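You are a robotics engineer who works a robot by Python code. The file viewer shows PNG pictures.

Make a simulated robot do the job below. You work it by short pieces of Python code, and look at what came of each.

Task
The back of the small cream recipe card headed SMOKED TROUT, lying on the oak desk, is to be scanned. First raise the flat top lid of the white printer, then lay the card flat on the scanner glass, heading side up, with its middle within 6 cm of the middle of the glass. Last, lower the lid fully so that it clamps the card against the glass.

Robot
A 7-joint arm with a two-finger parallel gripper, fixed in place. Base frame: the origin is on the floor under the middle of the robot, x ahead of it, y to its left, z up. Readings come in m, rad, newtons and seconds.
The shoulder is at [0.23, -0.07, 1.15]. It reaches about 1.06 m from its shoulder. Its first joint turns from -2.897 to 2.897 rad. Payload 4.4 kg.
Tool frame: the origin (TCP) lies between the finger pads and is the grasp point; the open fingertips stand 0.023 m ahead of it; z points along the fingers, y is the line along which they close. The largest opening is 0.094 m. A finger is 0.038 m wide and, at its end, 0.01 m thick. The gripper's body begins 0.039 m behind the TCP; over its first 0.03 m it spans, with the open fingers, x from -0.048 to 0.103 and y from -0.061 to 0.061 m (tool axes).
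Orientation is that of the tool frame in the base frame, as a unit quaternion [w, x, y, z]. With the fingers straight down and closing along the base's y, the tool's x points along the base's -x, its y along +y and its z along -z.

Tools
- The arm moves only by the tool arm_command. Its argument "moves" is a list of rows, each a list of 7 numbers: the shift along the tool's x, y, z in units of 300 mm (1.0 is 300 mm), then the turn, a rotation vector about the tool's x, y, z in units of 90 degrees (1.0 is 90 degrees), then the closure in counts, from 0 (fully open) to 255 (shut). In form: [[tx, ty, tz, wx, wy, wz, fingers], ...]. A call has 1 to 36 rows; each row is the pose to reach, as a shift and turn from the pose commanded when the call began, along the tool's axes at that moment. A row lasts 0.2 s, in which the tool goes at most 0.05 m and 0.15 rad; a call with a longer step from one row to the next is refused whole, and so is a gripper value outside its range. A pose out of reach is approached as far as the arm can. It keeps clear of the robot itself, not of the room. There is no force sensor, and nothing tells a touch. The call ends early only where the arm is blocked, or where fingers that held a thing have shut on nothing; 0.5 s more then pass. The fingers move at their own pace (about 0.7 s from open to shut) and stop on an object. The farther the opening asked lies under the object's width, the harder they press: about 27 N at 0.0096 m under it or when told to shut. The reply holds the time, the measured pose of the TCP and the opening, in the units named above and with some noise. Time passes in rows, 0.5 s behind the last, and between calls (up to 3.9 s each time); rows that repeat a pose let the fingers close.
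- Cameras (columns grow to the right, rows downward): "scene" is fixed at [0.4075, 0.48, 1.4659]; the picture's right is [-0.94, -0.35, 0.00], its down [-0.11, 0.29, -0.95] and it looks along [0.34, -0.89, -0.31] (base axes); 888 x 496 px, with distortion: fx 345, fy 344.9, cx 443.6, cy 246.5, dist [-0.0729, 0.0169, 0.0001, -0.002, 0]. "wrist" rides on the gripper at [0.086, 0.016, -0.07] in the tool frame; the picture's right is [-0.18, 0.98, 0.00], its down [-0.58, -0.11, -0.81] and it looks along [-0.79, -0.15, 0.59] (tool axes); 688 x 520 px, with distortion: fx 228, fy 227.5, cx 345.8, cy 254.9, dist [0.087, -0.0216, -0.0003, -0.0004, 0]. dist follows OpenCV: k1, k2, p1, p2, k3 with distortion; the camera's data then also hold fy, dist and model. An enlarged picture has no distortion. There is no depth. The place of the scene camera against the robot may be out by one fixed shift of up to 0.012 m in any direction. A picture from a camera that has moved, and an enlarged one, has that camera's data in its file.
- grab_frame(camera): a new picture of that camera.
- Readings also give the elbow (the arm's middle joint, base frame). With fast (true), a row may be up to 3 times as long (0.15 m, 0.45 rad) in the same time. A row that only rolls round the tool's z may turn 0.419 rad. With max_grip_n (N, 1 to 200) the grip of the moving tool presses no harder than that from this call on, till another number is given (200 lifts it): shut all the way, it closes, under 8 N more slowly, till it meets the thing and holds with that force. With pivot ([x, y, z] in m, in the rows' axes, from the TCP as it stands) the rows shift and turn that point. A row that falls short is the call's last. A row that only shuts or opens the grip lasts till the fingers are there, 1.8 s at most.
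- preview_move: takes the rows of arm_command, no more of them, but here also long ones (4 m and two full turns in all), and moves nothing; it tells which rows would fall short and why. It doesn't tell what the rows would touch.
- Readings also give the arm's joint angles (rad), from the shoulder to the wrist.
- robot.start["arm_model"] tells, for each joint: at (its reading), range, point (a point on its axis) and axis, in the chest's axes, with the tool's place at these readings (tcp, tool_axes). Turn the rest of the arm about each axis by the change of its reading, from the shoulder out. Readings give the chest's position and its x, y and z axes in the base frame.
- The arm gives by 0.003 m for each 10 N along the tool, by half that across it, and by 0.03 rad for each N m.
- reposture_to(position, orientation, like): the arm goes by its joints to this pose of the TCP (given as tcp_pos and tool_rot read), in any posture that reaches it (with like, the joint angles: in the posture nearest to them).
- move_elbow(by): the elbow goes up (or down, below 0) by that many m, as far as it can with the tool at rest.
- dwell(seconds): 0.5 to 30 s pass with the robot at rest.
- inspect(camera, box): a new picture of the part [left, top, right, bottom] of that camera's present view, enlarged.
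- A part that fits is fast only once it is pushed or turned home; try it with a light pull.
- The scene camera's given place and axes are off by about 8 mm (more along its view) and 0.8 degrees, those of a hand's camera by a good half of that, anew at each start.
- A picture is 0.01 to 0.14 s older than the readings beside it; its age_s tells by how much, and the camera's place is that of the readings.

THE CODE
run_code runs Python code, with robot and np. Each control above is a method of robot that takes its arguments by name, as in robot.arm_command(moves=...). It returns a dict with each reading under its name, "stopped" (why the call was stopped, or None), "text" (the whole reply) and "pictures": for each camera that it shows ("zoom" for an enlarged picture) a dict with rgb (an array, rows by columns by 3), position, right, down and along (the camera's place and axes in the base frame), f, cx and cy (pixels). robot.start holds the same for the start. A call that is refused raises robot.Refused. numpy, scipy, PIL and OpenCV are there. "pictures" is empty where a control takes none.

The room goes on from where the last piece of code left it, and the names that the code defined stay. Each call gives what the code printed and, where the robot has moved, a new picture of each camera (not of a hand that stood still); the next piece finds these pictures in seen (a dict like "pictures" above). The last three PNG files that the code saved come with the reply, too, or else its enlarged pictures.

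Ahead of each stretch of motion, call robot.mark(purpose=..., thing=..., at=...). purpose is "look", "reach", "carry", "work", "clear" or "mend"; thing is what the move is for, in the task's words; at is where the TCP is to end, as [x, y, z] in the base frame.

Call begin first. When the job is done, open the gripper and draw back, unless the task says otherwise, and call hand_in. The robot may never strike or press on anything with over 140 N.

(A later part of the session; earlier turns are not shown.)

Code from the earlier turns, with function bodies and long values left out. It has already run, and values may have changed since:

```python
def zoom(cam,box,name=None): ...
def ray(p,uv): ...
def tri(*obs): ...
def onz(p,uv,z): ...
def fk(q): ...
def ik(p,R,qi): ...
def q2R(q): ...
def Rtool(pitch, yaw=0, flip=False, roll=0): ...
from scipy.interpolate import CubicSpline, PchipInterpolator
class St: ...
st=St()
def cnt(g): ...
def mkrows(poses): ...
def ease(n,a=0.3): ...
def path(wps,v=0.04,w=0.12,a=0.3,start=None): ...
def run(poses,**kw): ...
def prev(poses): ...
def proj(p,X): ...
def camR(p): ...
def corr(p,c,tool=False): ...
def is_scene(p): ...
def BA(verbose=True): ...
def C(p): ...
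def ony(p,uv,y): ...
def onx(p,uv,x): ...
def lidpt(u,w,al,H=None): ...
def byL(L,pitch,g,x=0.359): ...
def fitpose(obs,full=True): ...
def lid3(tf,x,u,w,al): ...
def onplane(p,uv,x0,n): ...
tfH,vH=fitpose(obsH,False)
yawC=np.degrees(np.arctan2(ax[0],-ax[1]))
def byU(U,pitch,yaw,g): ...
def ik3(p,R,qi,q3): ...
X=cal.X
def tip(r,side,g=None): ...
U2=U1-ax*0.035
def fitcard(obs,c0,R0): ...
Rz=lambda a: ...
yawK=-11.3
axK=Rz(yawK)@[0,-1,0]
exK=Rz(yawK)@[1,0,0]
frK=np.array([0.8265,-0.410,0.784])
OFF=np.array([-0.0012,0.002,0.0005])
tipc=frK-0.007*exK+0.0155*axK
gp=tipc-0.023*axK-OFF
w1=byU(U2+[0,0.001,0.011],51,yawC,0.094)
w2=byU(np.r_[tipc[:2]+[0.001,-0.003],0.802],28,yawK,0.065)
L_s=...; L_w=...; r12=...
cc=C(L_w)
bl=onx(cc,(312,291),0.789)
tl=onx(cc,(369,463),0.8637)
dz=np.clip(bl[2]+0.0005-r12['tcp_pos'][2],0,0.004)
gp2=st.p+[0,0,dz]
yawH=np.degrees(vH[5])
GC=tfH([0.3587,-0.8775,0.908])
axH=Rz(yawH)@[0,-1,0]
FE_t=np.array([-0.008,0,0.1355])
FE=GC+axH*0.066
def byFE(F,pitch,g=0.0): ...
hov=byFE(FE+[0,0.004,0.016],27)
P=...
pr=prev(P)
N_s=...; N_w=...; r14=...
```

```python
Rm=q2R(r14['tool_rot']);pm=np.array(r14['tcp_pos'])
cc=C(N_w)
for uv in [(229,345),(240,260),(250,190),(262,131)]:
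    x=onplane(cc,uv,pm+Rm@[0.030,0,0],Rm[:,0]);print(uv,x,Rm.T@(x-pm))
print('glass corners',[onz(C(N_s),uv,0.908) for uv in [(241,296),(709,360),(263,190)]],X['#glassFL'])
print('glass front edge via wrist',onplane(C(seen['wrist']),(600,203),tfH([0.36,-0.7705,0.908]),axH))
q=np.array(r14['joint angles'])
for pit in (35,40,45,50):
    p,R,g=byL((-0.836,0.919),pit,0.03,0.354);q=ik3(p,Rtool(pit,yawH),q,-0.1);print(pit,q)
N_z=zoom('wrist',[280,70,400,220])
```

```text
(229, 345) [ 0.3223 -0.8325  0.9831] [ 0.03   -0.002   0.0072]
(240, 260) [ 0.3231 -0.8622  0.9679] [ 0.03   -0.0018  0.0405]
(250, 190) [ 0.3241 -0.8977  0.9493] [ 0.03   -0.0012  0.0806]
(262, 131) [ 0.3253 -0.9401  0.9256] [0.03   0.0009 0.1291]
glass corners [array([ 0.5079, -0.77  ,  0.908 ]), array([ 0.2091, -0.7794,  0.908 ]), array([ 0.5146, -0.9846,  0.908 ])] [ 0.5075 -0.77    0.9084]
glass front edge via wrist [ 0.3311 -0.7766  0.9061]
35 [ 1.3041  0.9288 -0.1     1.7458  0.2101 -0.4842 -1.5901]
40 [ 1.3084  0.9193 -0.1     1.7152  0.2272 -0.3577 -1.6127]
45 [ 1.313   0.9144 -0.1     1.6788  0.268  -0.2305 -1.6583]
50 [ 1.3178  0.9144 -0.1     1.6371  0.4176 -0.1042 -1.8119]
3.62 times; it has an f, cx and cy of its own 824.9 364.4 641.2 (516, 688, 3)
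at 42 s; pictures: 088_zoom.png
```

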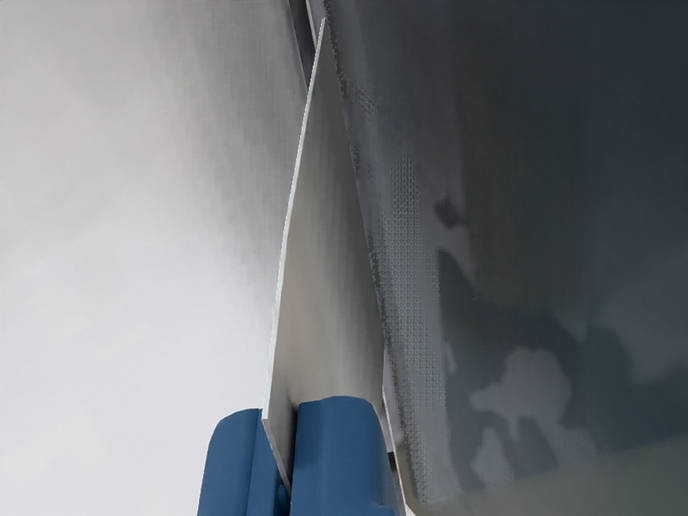

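```python
down=byFE(FE+[0,0,0.001],27)
robot.mark(purpose='carry',thing='recipe card headed SMOKED TROUT, onto the scanner glass',at=[float(v) for v in down[0]])
def byE(gam,pitch,g,back=0.0):
    a=np.radians(gam);E=FE-axH*(0.128*np.cos(a)+back)+[0,0,0.128*np.sin(a)]
    R=Rtool(pitch,yawH);return (E-R@[-0.008,g/2,0.0075]-OFF*[1,1,0],R,g)
P=path([down],v=0.007)+[(down[0],down[1],0.024)]
P+=[byE(20.5,28.5,0.026),byE(18,32,0.030),byE(15,36.5,0.034),byE(12.5,41,0.034),byE(10.7,44.5,0.034),byE(9.9,46,0.034,0.001)]
P2=[byE(9.8,46,0.034,b) for b in (0.005,0.011,0.018,0.023,0.026)]
pr=prev(P+P2)
for p,R,g in P+P2:print(p,'outer tip',p+R@[0,g/2+0.01,0.023],'body',p+R@[0,0.061,-0.039])
if 'every row is in reach' in pr['text']:
    robot.mark(purpose='carry',thing='recipe card headed SMOKED TROUT, onto the scanner glass',at=[float(v) for v in P2[-1][0]])
    r15=run(P+P2)
    O_w=zoom('wrist',[130,60,450,310])
    O_s=zoom('scene',[505,235,635,325])
```

```text
every row is in reach
[ 0.3536 -0.8273  0.9809] outer tip [ 0.3541 -0.8432  0.9616] body [ 0.3518 -0.7649  0.9443]
[ 0.3536 -0.8291  0.9741] outer tip [ 0.3541 -0.8451  0.9547] body [ 0.3518 -0.7667  0.9374]
[ 0.3536 -0.8302  0.97  ] outer tip [ 0.3541 -0.8461  0.9507] body [ 0.3518 -0.7678  0.9334]
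[ 0.3536 -0.8302  0.97  ] outer tip [ 0.354  -0.8407  0.94  ] body [ 0.3518 -0.7678  0.9334]
[ 0.3537 -0.8306  0.9678] outer tip [ 0.3539 -0.8399  0.9366] body [ 0.3517 -0.7673  0.9328]
[ 0.3537 -0.8308  0.9642] outer tip [ 0.3538 -0.837   0.9309] body [ 0.3517 -0.7654  0.9332]
[ 0.3537 -0.8314  0.9593] outer tip [ 0.3538 -0.8338  0.9239] body [ 0.3516 -0.7638  0.9334]
[ 0.3537 -0.8315  0.9535] outer tip [ 0.3537 -0.8311  0.918 ] body [ 0.3516 -0.762   0.933 ]
[ 0.3537 -0.8317  0.9491] outer tip [ 0.3536 -0.8292  0.9138] body [ 0.3516 -0.7612  0.933 ]
[ 0.3537 -0.8309  0.9472] outer tip [ 0.3536 -0.8274  0.9119] body [ 0.3515 -0.7599  0.9329]
[ 0.3535 -0.8268  0.947 ] outer tip [ 0.3534 -0.8234  0.9117] body [ 0.3514 -0.7559  0.9327]
[ 0.3534 -0.8208  0.947 ] outer tip [ 0.3533 -0.8174  0.9117] body [ 0.3512 -0.7499  0.9327]
[ 0.3531 -0.8138  0.947 ] outer tip [ 0.353  -0.8104  0.9117] body [ 0.351  -0.7429  0.9327]
[ 0.353  -0.8088  0.947 ] outer tip [ 0.3529 -0.8054  0.9117] body [ 0.3509 -0.7379  0.9327]
[ 0.3529 -0.8058  0.947 ] outer tip [ 0.3528 -0.8024  0.9117] body [ 0.3508 -0.7349  0.9327]
rows 15 stopped None t 45.2 tcp [0.3513, -0.8044, 0.9472] err mm [-1.6074  1.4295  0.2089] rot err deg [ 0.2053  0.0299 -0.1319] gap 0.0331 q [1.29, 0.876, -0.124, 1.761, 0.208, -0.251, -1.581] elbow [0.3295, -0.4409, 1.4166]
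2.15 times; it has an f, cx and cy of its own 489.6 453.0 398.5 (516, 688, 3)
5.38 times; it has an f, cx and cy of its own 1856.9 -252.2 63.6 (498, 888, 3)
at 45 s; pictures: scene, wrist, 091_zoom.png, 092_zoom.png
```

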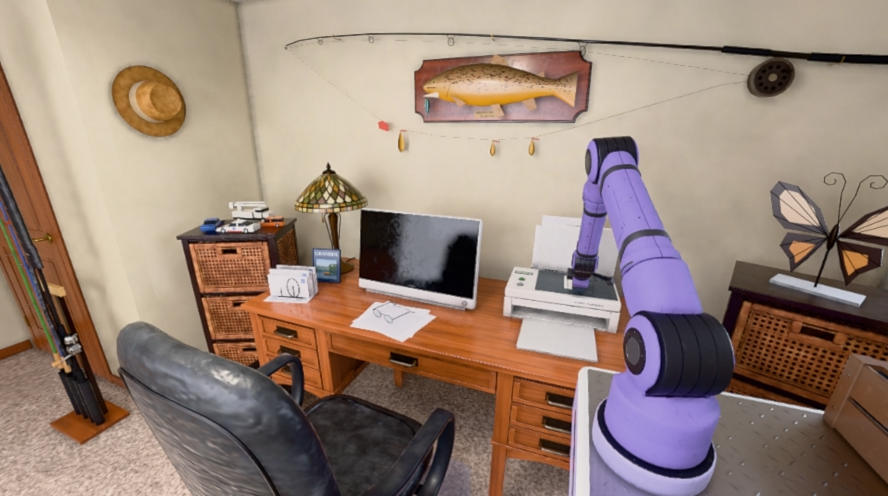

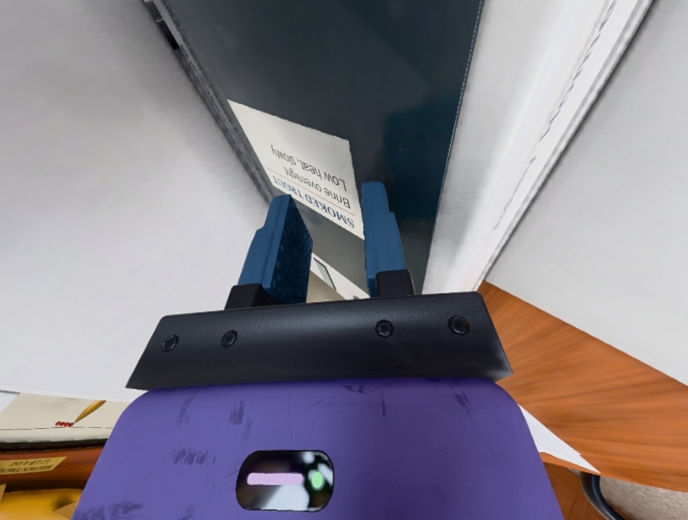

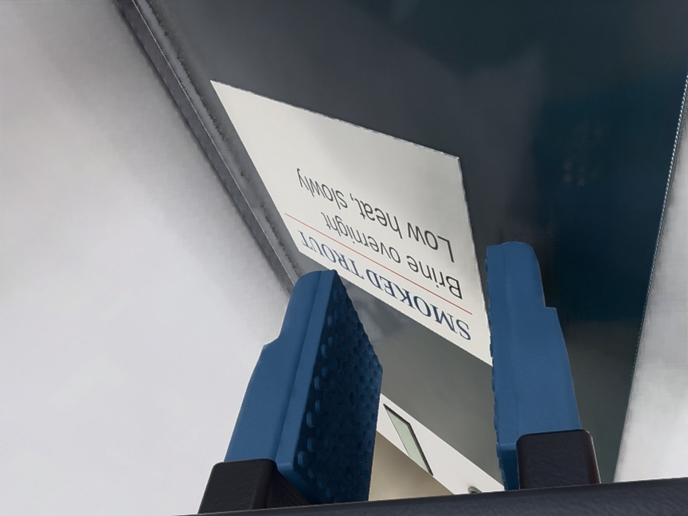

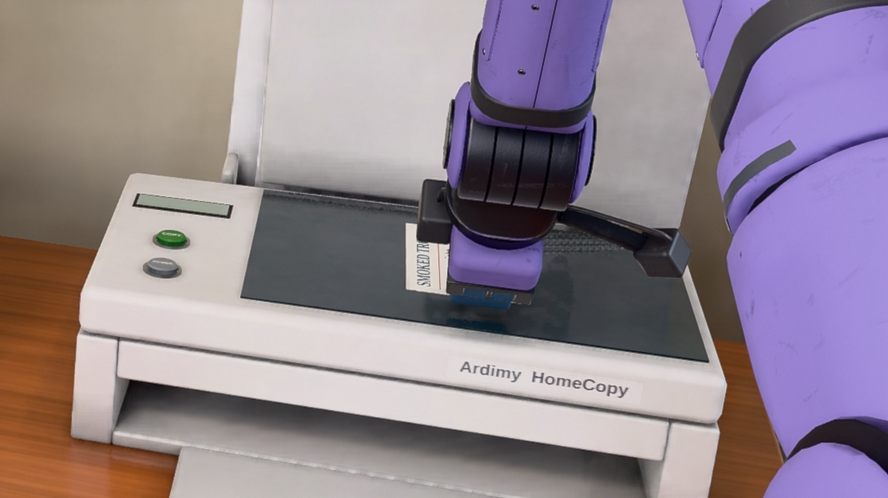

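```python
cO,RO=fitcard([('BR',O_w,(210,81)),('BL',O_w,(458,158)),('TL',O_s,(405.5,289)),('TR',O_s,(405,223))],GC,Rz(yawH))
print('off the middle',np.linalg.norm((cO-GC)[:2]))
print([onz(C(O_w),uv,0.9085) for uv in [(210,81),(458,158)]],[onz(C(O_s),uv,0.9085) for uv in [(405.5,289),(405,223)]])
assert np.linalg.norm((cO-GC)[:2])<0.02
def byT(al,pitch,g,c=0.0,ins=0.016):
    Tc=lid3(tfH,0.359,0.2467,0.007,al);R=Rtool(pitch,yawH)
    return (Tc-R@[0,-g/2+c,0.023-ins]-OFF*[1,0.75,0],R,g)
a0=byT(75,44,0.046,0.014,-0.02);a1=byT(75,44,0.044,0.010,0.015)
P=path([(st.p+[0,0.003,0.045],Rtool(44,yawH),0.036),([0.357,-0.835,1.145],Rtool(42,yawH),0.046),a0,a1],v=0.035,w=0.1)
pr=prev(P)
print('tab corner',lid3(tfH,0.359,0.2467,0.007,75))
for p,R,g in P:print(p,'up',p+R@[0,-g/2,0.023],'low',p+R@[0,g/2,0.023])
```

```text
centre [ 0.3639 -0.8873  0.909 ] euler zxy [ 2.1775 -0.4876 -0.3868] res [ 0.  -0.  -0.   0.   0.   0.1  0.  -0.1]
TL [ 0.3994 -0.8224  0.9087]
BL [ 0.3235 -0.8253  0.9082]
BR [ 0.3283 -0.9522  0.9093]
TR [ 0.4043 -0.9493  0.9098]
off the middle 0.0049803375126228604
[array([ 0.3291, -0.9546,  0.9085]), array([ 0.3232, -0.825 ,  0.9085])] [array([ 0.3996, -0.8234,  0.9085]), array([ 0.4044, -0.9519,  0.9085])]
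every row is in reach
tab corner [ 0.3639 -0.933   1.1561]
[ 0.3529 -0.8053  0.9514] up [ 0.3538 -0.8336  0.9468] low [ 0.353  -0.8091  0.923 ]
[ 0.3529 -0.8042  0.9624] up [ 0.3538 -0.8327  0.9583] low [ 0.353  -0.8081  0.9339]
[ 0.3529 -0.803   0.9827] up [ 0.3538 -0.8318  0.9794] low [ 0.353  -0.807   0.9539]
[ 0.353  -0.8034  1.011 ] up [ 0.3539 -0.8328  1.0086] low [ 0.3531 -0.8072  0.9817]
[ 0.3534 -0.8065  1.0437] up [ 0.3543 -0.8366  1.0423] low [ 0.3535 -0.8099  1.0137]
[ 0.3541 -0.812   1.0764] up [ 0.355  -0.8428  1.076 ] low [ 0.3542 -0.8151  1.0458]
[ 0.3551 -0.8196  1.107 ] up [ 0.356  -0.8511  1.1075] low [ 0.3552 -0.8222  1.0757]
[ 0.3563 -0.829   1.1331] up [ 0.3572 -0.8611  1.1343] low [ 0.3563 -0.8311  1.101 ]
[ 0.3579 -0.8421  1.1534] up [ 0.3589 -0.8746  1.155 ] low [ 0.358  -0.8437  1.1209]
[ 0.3615 -0.8704  1.1717] up [ 0.3625 -0.9029  1.1726] low [ 0.3616 -0.8714  1.1392]
[ 0.364  -0.8969  1.1795] up [ 0.3649 -0.9294  1.1801] low [ 0.364  -0.8975  1.147 ]
[ 0.3645 -0.911   1.1695] up [ 0.3655 -0.9431  1.1696] low [ 0.3645 -0.9119  1.1374]
[ 0.3647 -0.9179  1.158 ] up [ 0.3656 -0.9498  1.158 ] low [ 0.3647 -0.919   1.1262]
[ 0.3647 -0.9205  1.153 ] up [ 0.3656 -0.9523  1.1529] low [ 0.3647 -0.9217  1.1212]
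at 45 s; pictures: scene, wrist
```

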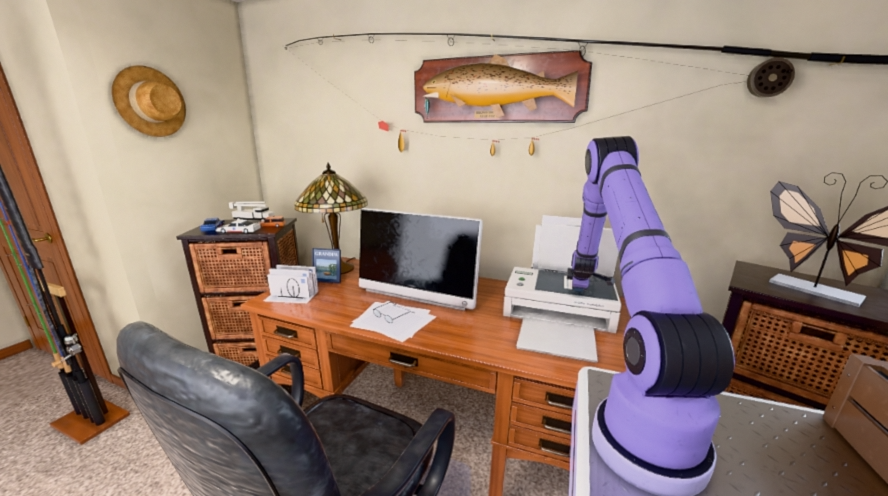

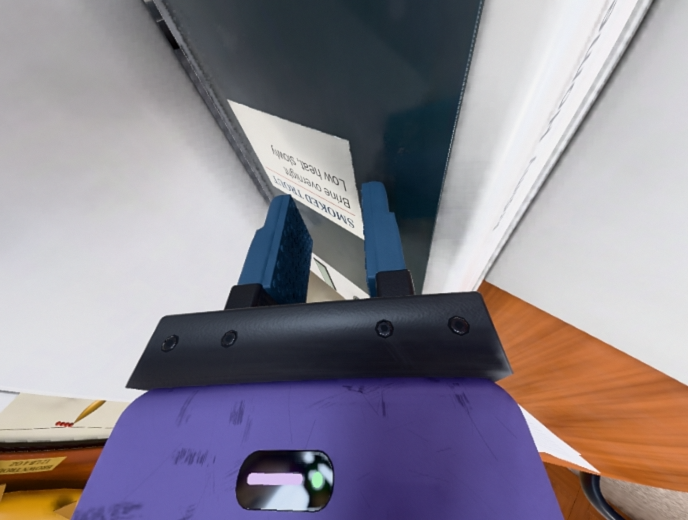

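```python
P_s=zoom('scene',[525,200,635,260])
for al in (71,73,75):
    print(al,proj(C(P_s),lid3(tfH,0.409,0.2467,0.007,al)),proj(C(P_s),lid3(tfH,0.514,0.225,0.006,al)))
```

```text
7.74 times; it has an f, cx and cy of its own 2669.7 -633.8 379.9 (498, 888, 3)
71 [343.8505 182.7387] [123.7642 203.2108]
73 [344.3044 174.3991] [125.1401 195.7311]
75 [344.6859 166.6697] [126.467  188.7804]
at 45 s; pictures: 096_zoom.png
```

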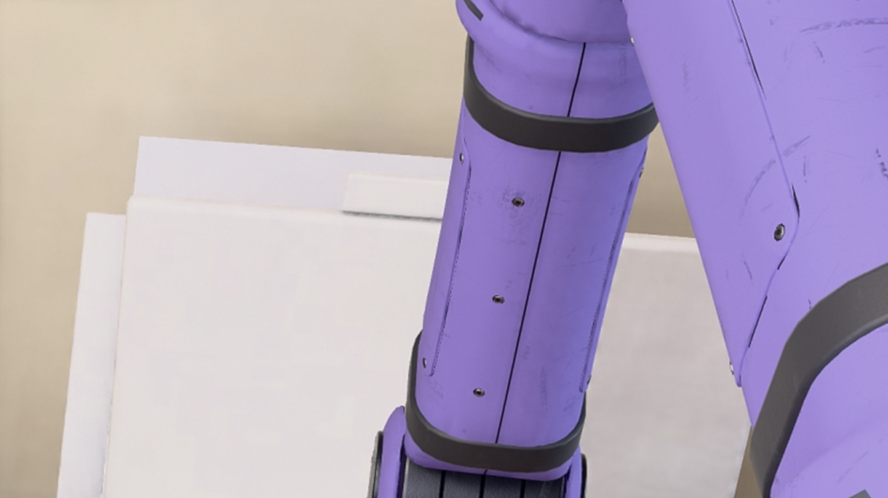

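```python
a0=byT(74,44,0.050,0.015,-0.02);a1=byT(74,44,0.047,0.011,0.015)
P=path([(st.p+[0,0.003,0.045],Rtool(44,yawH),0.038),([0.357,-0.832,1.145],Rtool(42,yawH),0.050),a0,a1],v=0.033,w=0.1)
pr=prev(P)
if 'every row is in reach' in pr['text']:
    robot.mark(purpose='reach',thing='front tab of the printer lid',at=[float(v) for v in a1[0]])
    r16=run(P)
    Q_w=zoom('wrist',[200,30,470,290])
    Q_s=zoom('scene',[505,235,635,325])
    for al in (73,74,75):print(al,proj(C(Q_w),lid3(tfH,0.309,0.2467,0.007,al)),proj(C(Q_w),lid3(tfH,0.409,0.2467,0.007,al)))
```

```text
every row is in reach
rows 14 stopped None t 48.5 tcp [0.365, -0.9154, 1.1523] err mm [0.4533 0.5334 0.6618] rot err deg [-0.0486 -0.1571 -0.0422] gap 0.0471 q [1.215, 0.782, -0.298, 1.36, 0.297, 0.232, -1.632] elbow [0.3452, -0.4107, 1.4529]
2.08 times; it has an f, cx and cy of its own 474.9 364.7 442.8 (516, 688, 3)
5.38 times; it has an f, cx and cy of its own 1856.9 -252.2 63.6 (498, 888, 3)
73 [221.1057 219.3942] [346.4474 503.9506]
74 [203.2962 216.1823] [335.9869 499.0446]
75 [186.5704 212.8835] [325.8864 494.0777]
at 49 s; pictures: scene, wrist, 099_zoom.png, 100_zoom.png
```

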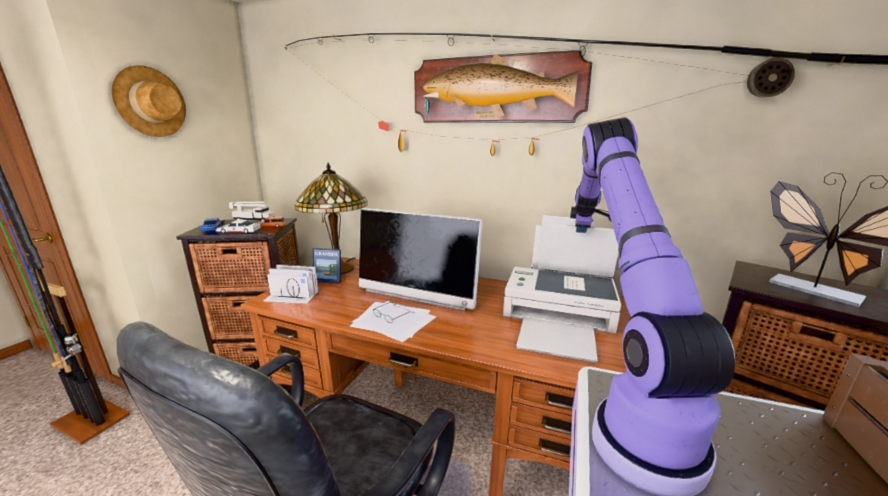

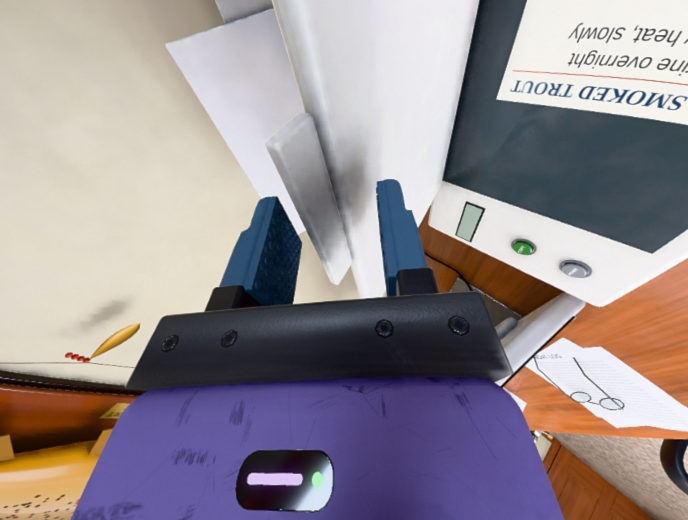

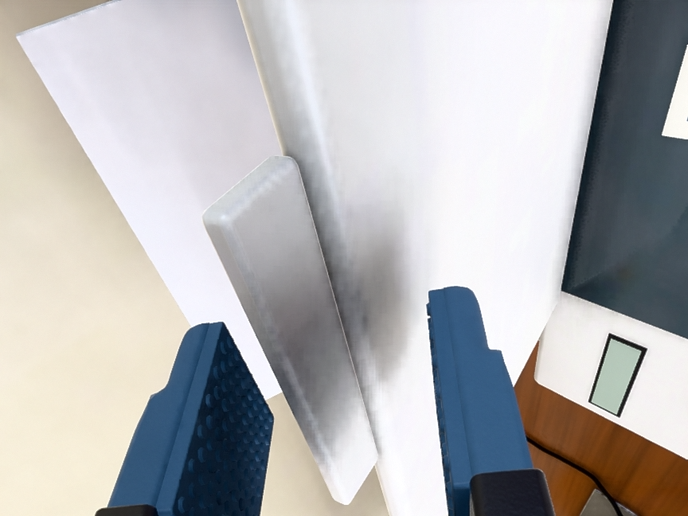

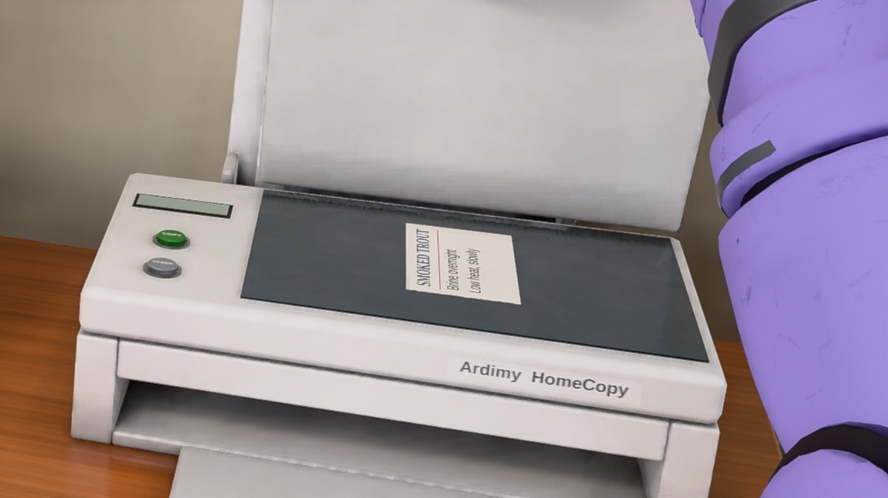

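```python
th2=PchipInterpolator([0,14,25,40,55,74],[4,11,20,31,39,44])
gg=lambda al:float(np.interp(al,[14,40,55,74],[0.020,0.024,0.028,0.036]))
P=[byT(74,44,0.039,0.004,0.016)]+[byT(al,float(th2(al)),gg(al),0,0.016) for al in [73,70.5,67,63,58.5,54,49.5,45,40.5,36,31.5,27,23,19.5,16.5,14.5]]
pr=prev(P)
if 'every row is in reach' in pr['text']:
    robot.mark(purpose='work',thing='flat top lid of the white printer (lower it)',at=[float(v) for v in byT(0,6,0.02,0,0.009)[0]])
    r17=run(P)
    R_w=zoom('wrist',[200,30,470,290])
    R_s=zoom('scene',[505,235,635,325])
    for al in (11,13,14.5):print(al,proj(C(R_w),lid3(tfH,0.309,0.2467,0.007,al)),proj(C(R_w),lid3(tfH,0.409,0.2467,0.007,al)))
    print(proj(C(R_w),tfH(X['#A foot'])))
```

```text
every row is in reach
rows 17 stopped None t 52.4 tcp [0.3591, -0.7438, 0.9762] err mm [-0.3158  1.9956  0.1229] rot err deg [ 0.1188  0.2531 -0.1553] gap 0.0196 q [1.215, 0.902, -0.136, 2.044, 0.236, -1.154, -1.517] elbow [0.362, -0.4379, 1.4059]
2.08 times; it has an f, cx and cy of its own 474.9 364.7 442.8 (516, 688, 3)
5.38 times; it has an f, cx and cy of its own 1856.9 -252.2 63.6 (498, 888, 3)
11 [308.1749 208.534 ] [388.9098 503.7811]
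13 [258.1192 216.1851] [363.2457 504.9491]
14.5 [222.0158 221.1139] [344.346  505.2895]
[688.6548 308.4109]
at 52 s; pictures: scene, wrist, 104_zoom.png, 105_zoom.png
```

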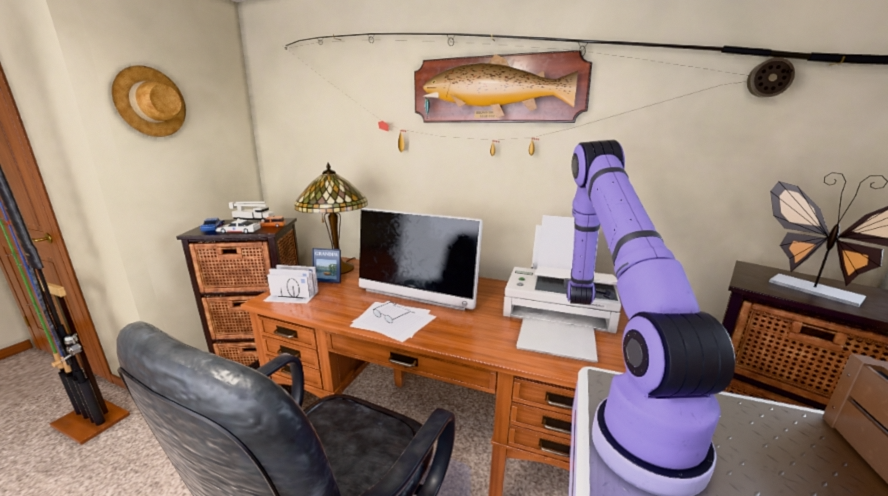

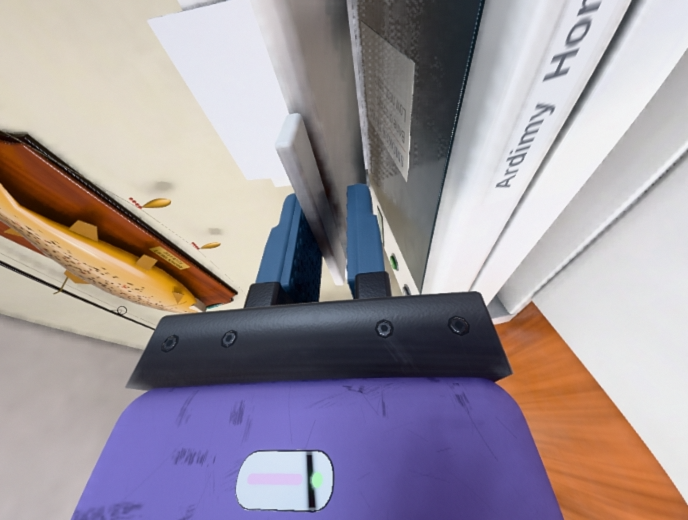

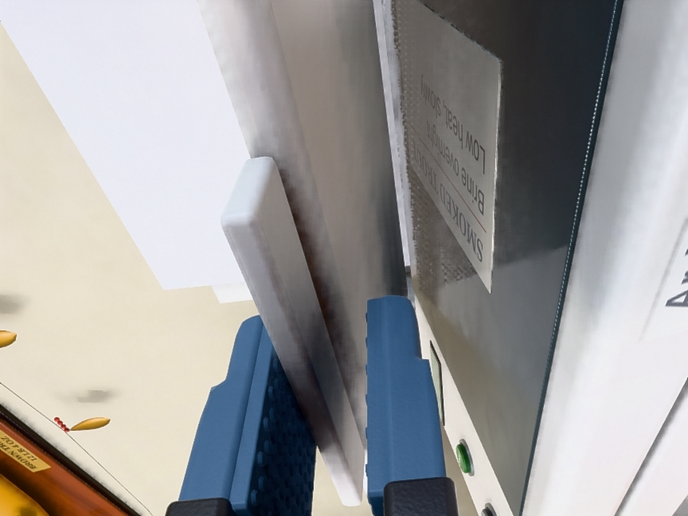

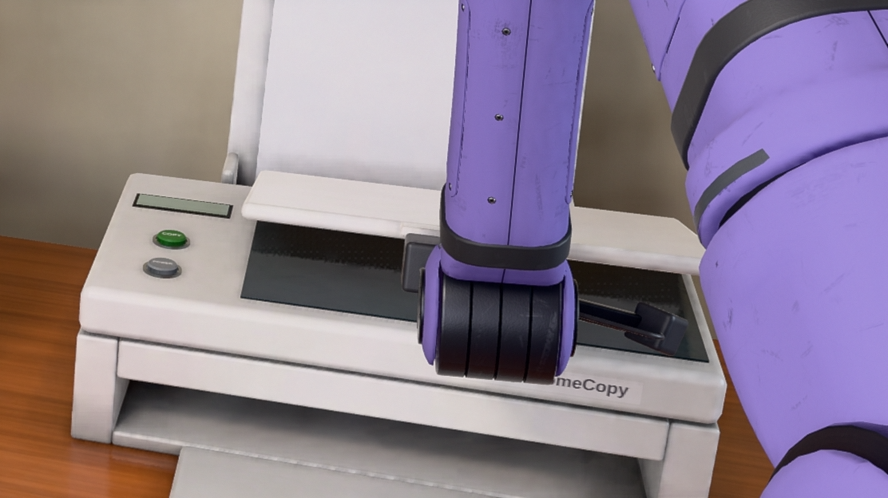

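```python
def byUl(al,pitch,g,u=0.2325):
    p,R,g=byU(lid3(tfH,0.359,u,0.007,al),pitch,yawH,g);return (p-OFF*[1,0.75,0],R,g)
P=[byUl(13,12.5,0.027,0.2312),byUl(10.5,14,0.034,0.232),byUl(7.5,15,0.040),byUl(4.8,15,0.040),byUl(2.5,15,0.040),byUl(0.9,15,0.040),byUl(-0.1,15,0.040),byUl(-0.7,15,0.040)]
print('front face',tfH([0.359,-0.750,0.9]))
for p,R,g in P:print('low',p+R@[0,g/2,0.023]+OFF)
pr=prev(P)
if 'every row is in reach' in pr['text']:
    robot.mark(purpose='work',thing='flat top lid of the white printer (press it shut)',at=[float(v) for v in P[-1][0]])
    r18=run(P)
    print('upper tip',tip(r18,-1))
    T_w=zoom('wrist',[200,30,470,290])
    T_s=zoom('scene',[500,255,630,325])
    for al in (0,0.5,1):print(al,proj(C(T_w),lid3(tfH,0.309,0.2467,0.007,al)))
    print(proj(C(T_w),tfH(X['#A foot'])))
```

```text
front face [ 0.3585 -0.7552  0.9   ]
low [ 0.3587 -0.7602  0.949 ]
low [ 0.3585 -0.7546  0.9327]
low [ 0.3584 -0.7498  0.9152]
low [ 0.3584 -0.7483  0.9043]
low [ 0.3583 -0.7474  0.895 ]
low [ 0.3583 -0.747   0.8885]
low [ 0.3583 -0.7469  0.8845]
low [ 0.3583 -0.7468  0.882 ]
every row is in reach
rows 8 stopped None t 54.3 tcp [0.3561, -0.7297, 0.9078] err mm [-2.8927  2.0652  1.0067] rot err deg [-0.4577 -0.0578 -0.0998] gap 0.0411 q [1.229, 1.018, -0.112, 2.025, 0.239, -1.192, -1.499] elbow [0.3667, -0.4657, 1.3595]
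upper tip [ 0.3569 -0.7571  0.9219]
2.08 times; it has an f, cx and cy of its own 474.9 364.7 442.8 (516, 688, 3)
6.57 times; it has an f, cx and cy of its own 2266.6 -371.6 -43.8 (498, 888, 3)
0 [182.5799 224.6362]
0.5 [170.7858 228.0773]
1 [159.005  231.4632]
[407.7912 341.7023]
at 54 s; pictures: scene, wrist, 109_zoom.png, 110_zoom.png
```

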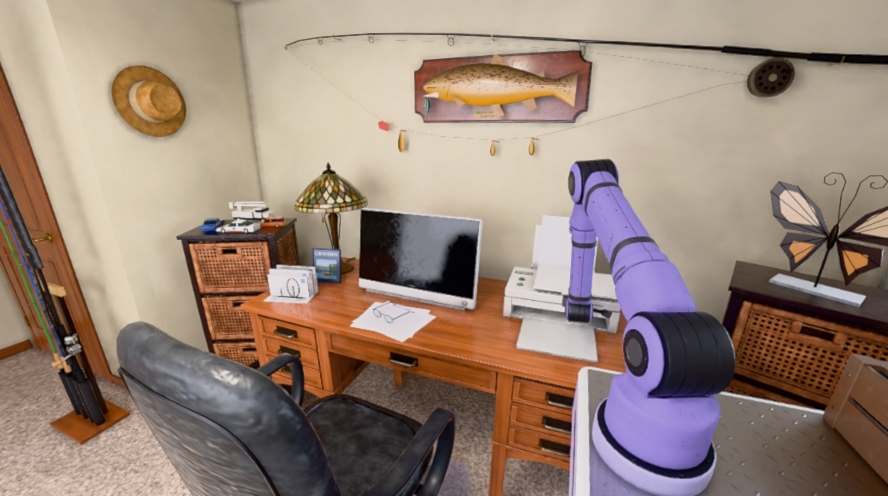

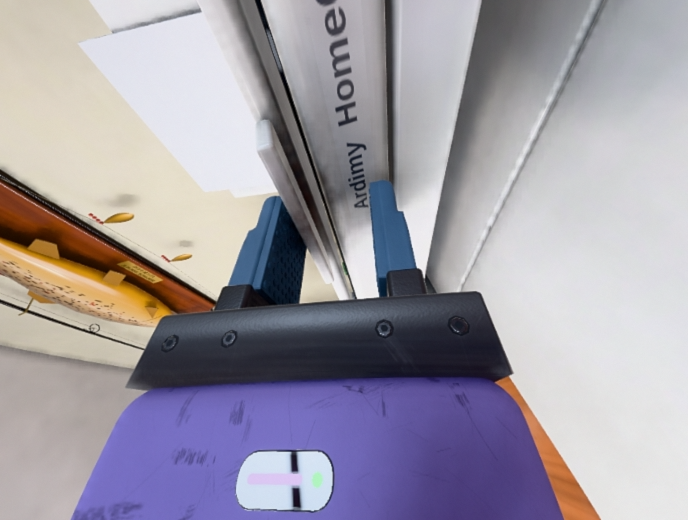

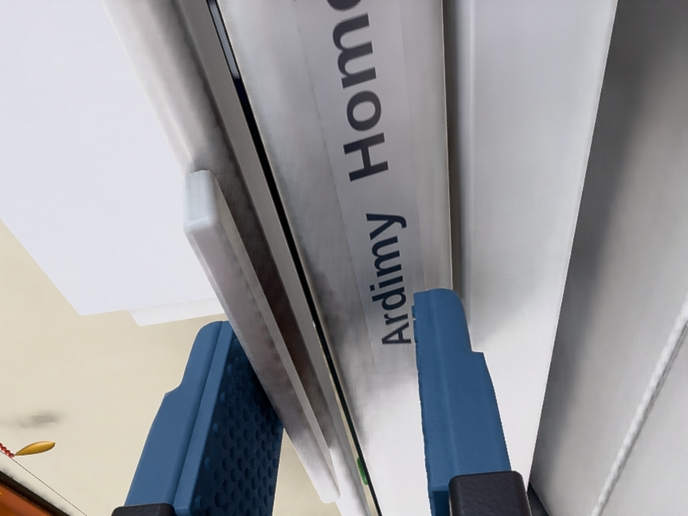

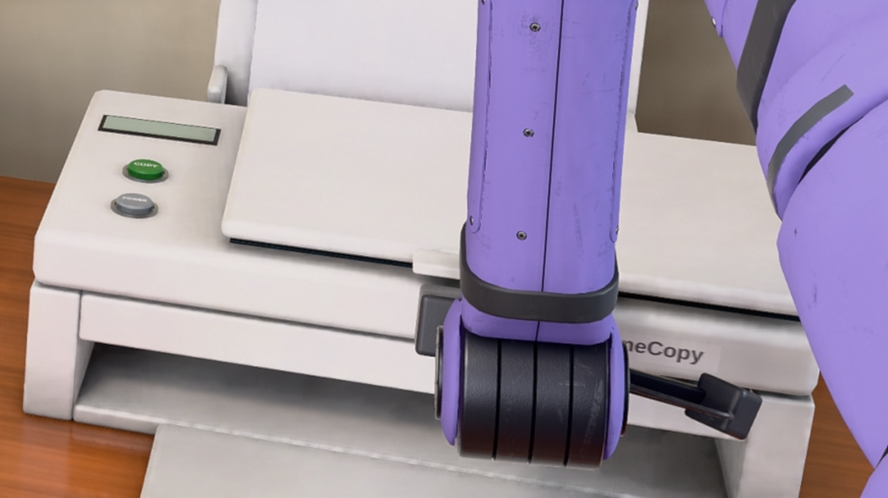

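```python
end=np.array([0.357,-0.62,0.99])
P=path([(st.p+[0,0.002,0.004],st.R,0.055),(st.p+[-0.001,0.04,0.014],Rtool(16,yawH),0.08),(end,Rtool(20,yawH),0.094)],v=0.028,w=0.1)
for p,R,g in P:print('up',p+R@[0,-g/2,0.023],'low',p+R@[0,g/2,0.023])
pr=prev(P)
if 'every row is in reach' in pr['text']:
    robot.mark(purpose='clear',thing='flat top lid of the white printer',at=[float(v) for v in end])
    r19=run(P)
    U_w=zoom('wrist',[250,0,520,280])
    U_s=zoom('scene',[500,255,630,325])
    U_s2=zoom('scene',[330,195,650,400])
    for al in (0,0.5,1):print(al,proj(C(U_w),lid3(tfH,0.309,0.2467,0.007,al)),proj(C(U_w),lid3(tfH,0.409,0.2467,0.007,al)))
    print(proj(C(U_w),tfH(X['#A foot'])))
```

```text
up [ 0.3599 -0.7586  0.9322] low [ 0.3594 -0.7442  0.8784]
up [ 0.3595 -0.7446  0.9422] low [ 0.359  -0.727   0.8779]
up [ 0.3589 -0.7222  0.9543] low [ 0.3583 -0.6998  0.877 ]
up [ 0.3586 -0.7031  0.9669] low [ 0.3579 -0.6786  0.8866]
up [ 0.3583 -0.6855  0.9836] low [ 0.3575 -0.6587  0.9004]
up [ 0.3582 -0.67    1.004 ] low [ 0.3573 -0.6406  0.9181]
up [ 0.3581 -0.6604  1.0207] low [ 0.3572 -0.629   0.9329]
up [ 0.3581 -0.6577  1.0263] low [ 0.3572 -0.6255  0.938 ]
every row is in reach
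rows 8 stopped None t 56.3 tcp [0.3557, -0.6183, 0.9896] err mm [-1.3  1.7 -0.4] rot err deg [0.1096 0.0113 0.0837] gap 0.0936 q [1.185, 0.745, -0.091, 2.37, 0.269, -1.178, -1.515] elbow [0.3558, -0.3914, 1.4638]
1.96 times; it has an f, cx and cy of its own 446.3 272.3 466.8 (516, 688, 3)
6.57 times; it has an f, cx and cy of its own 2266.6 -371.6 -43.8 (498, 888, 3)
2.34 times; it has an f, cx and cy of its own 806.8 327.3 124.1 (498, 888, 3)
0 [289.4597  33.9807] [317.7288 293.0631]
0.5 [283.5958  35.8893] [313.8778 294.4262]
1 [277.7079  37.7918] [310.0111 295.7722]
[376.5775 157.8623]
at 56 s; pictures: scene, wrist, 114_zoom.png, 115_zoom.png, 116_zoom.png
```

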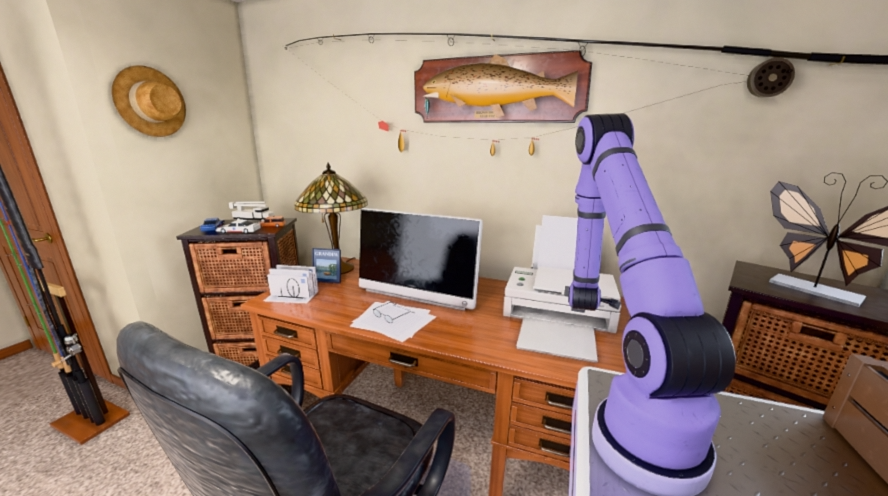

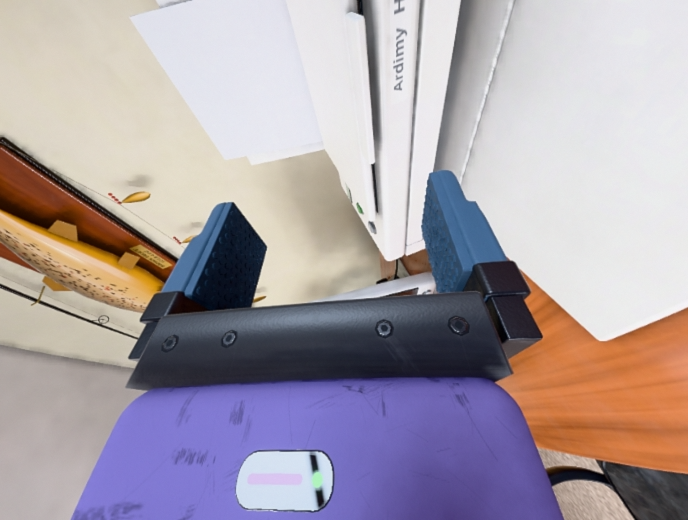

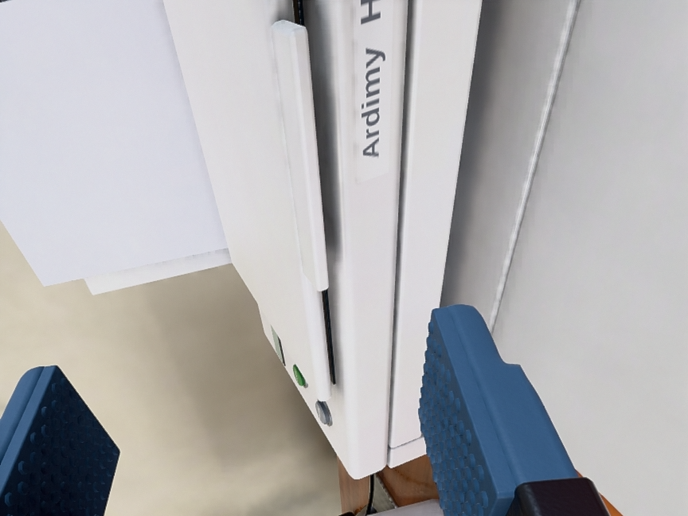

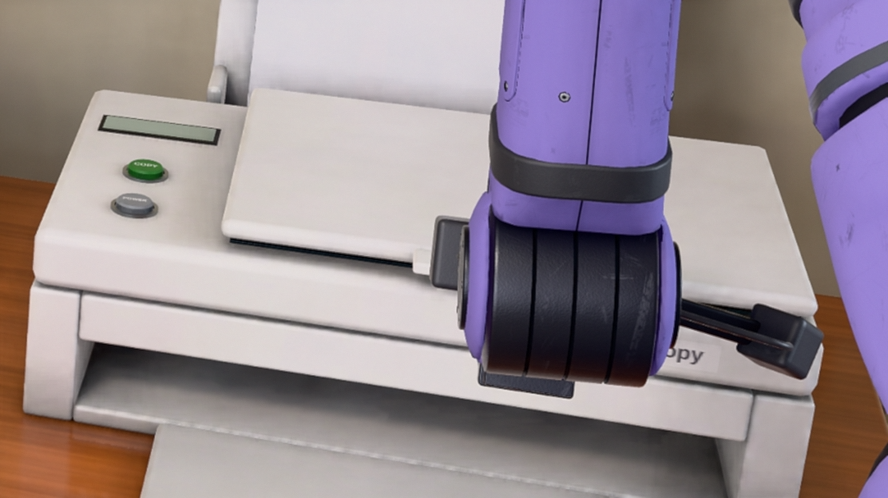

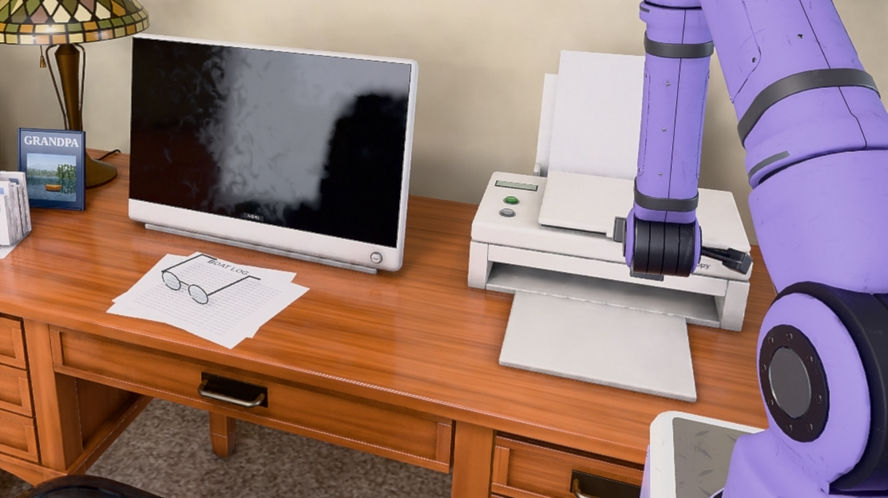

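Request:
hand_in()

```text
Handed in.
```

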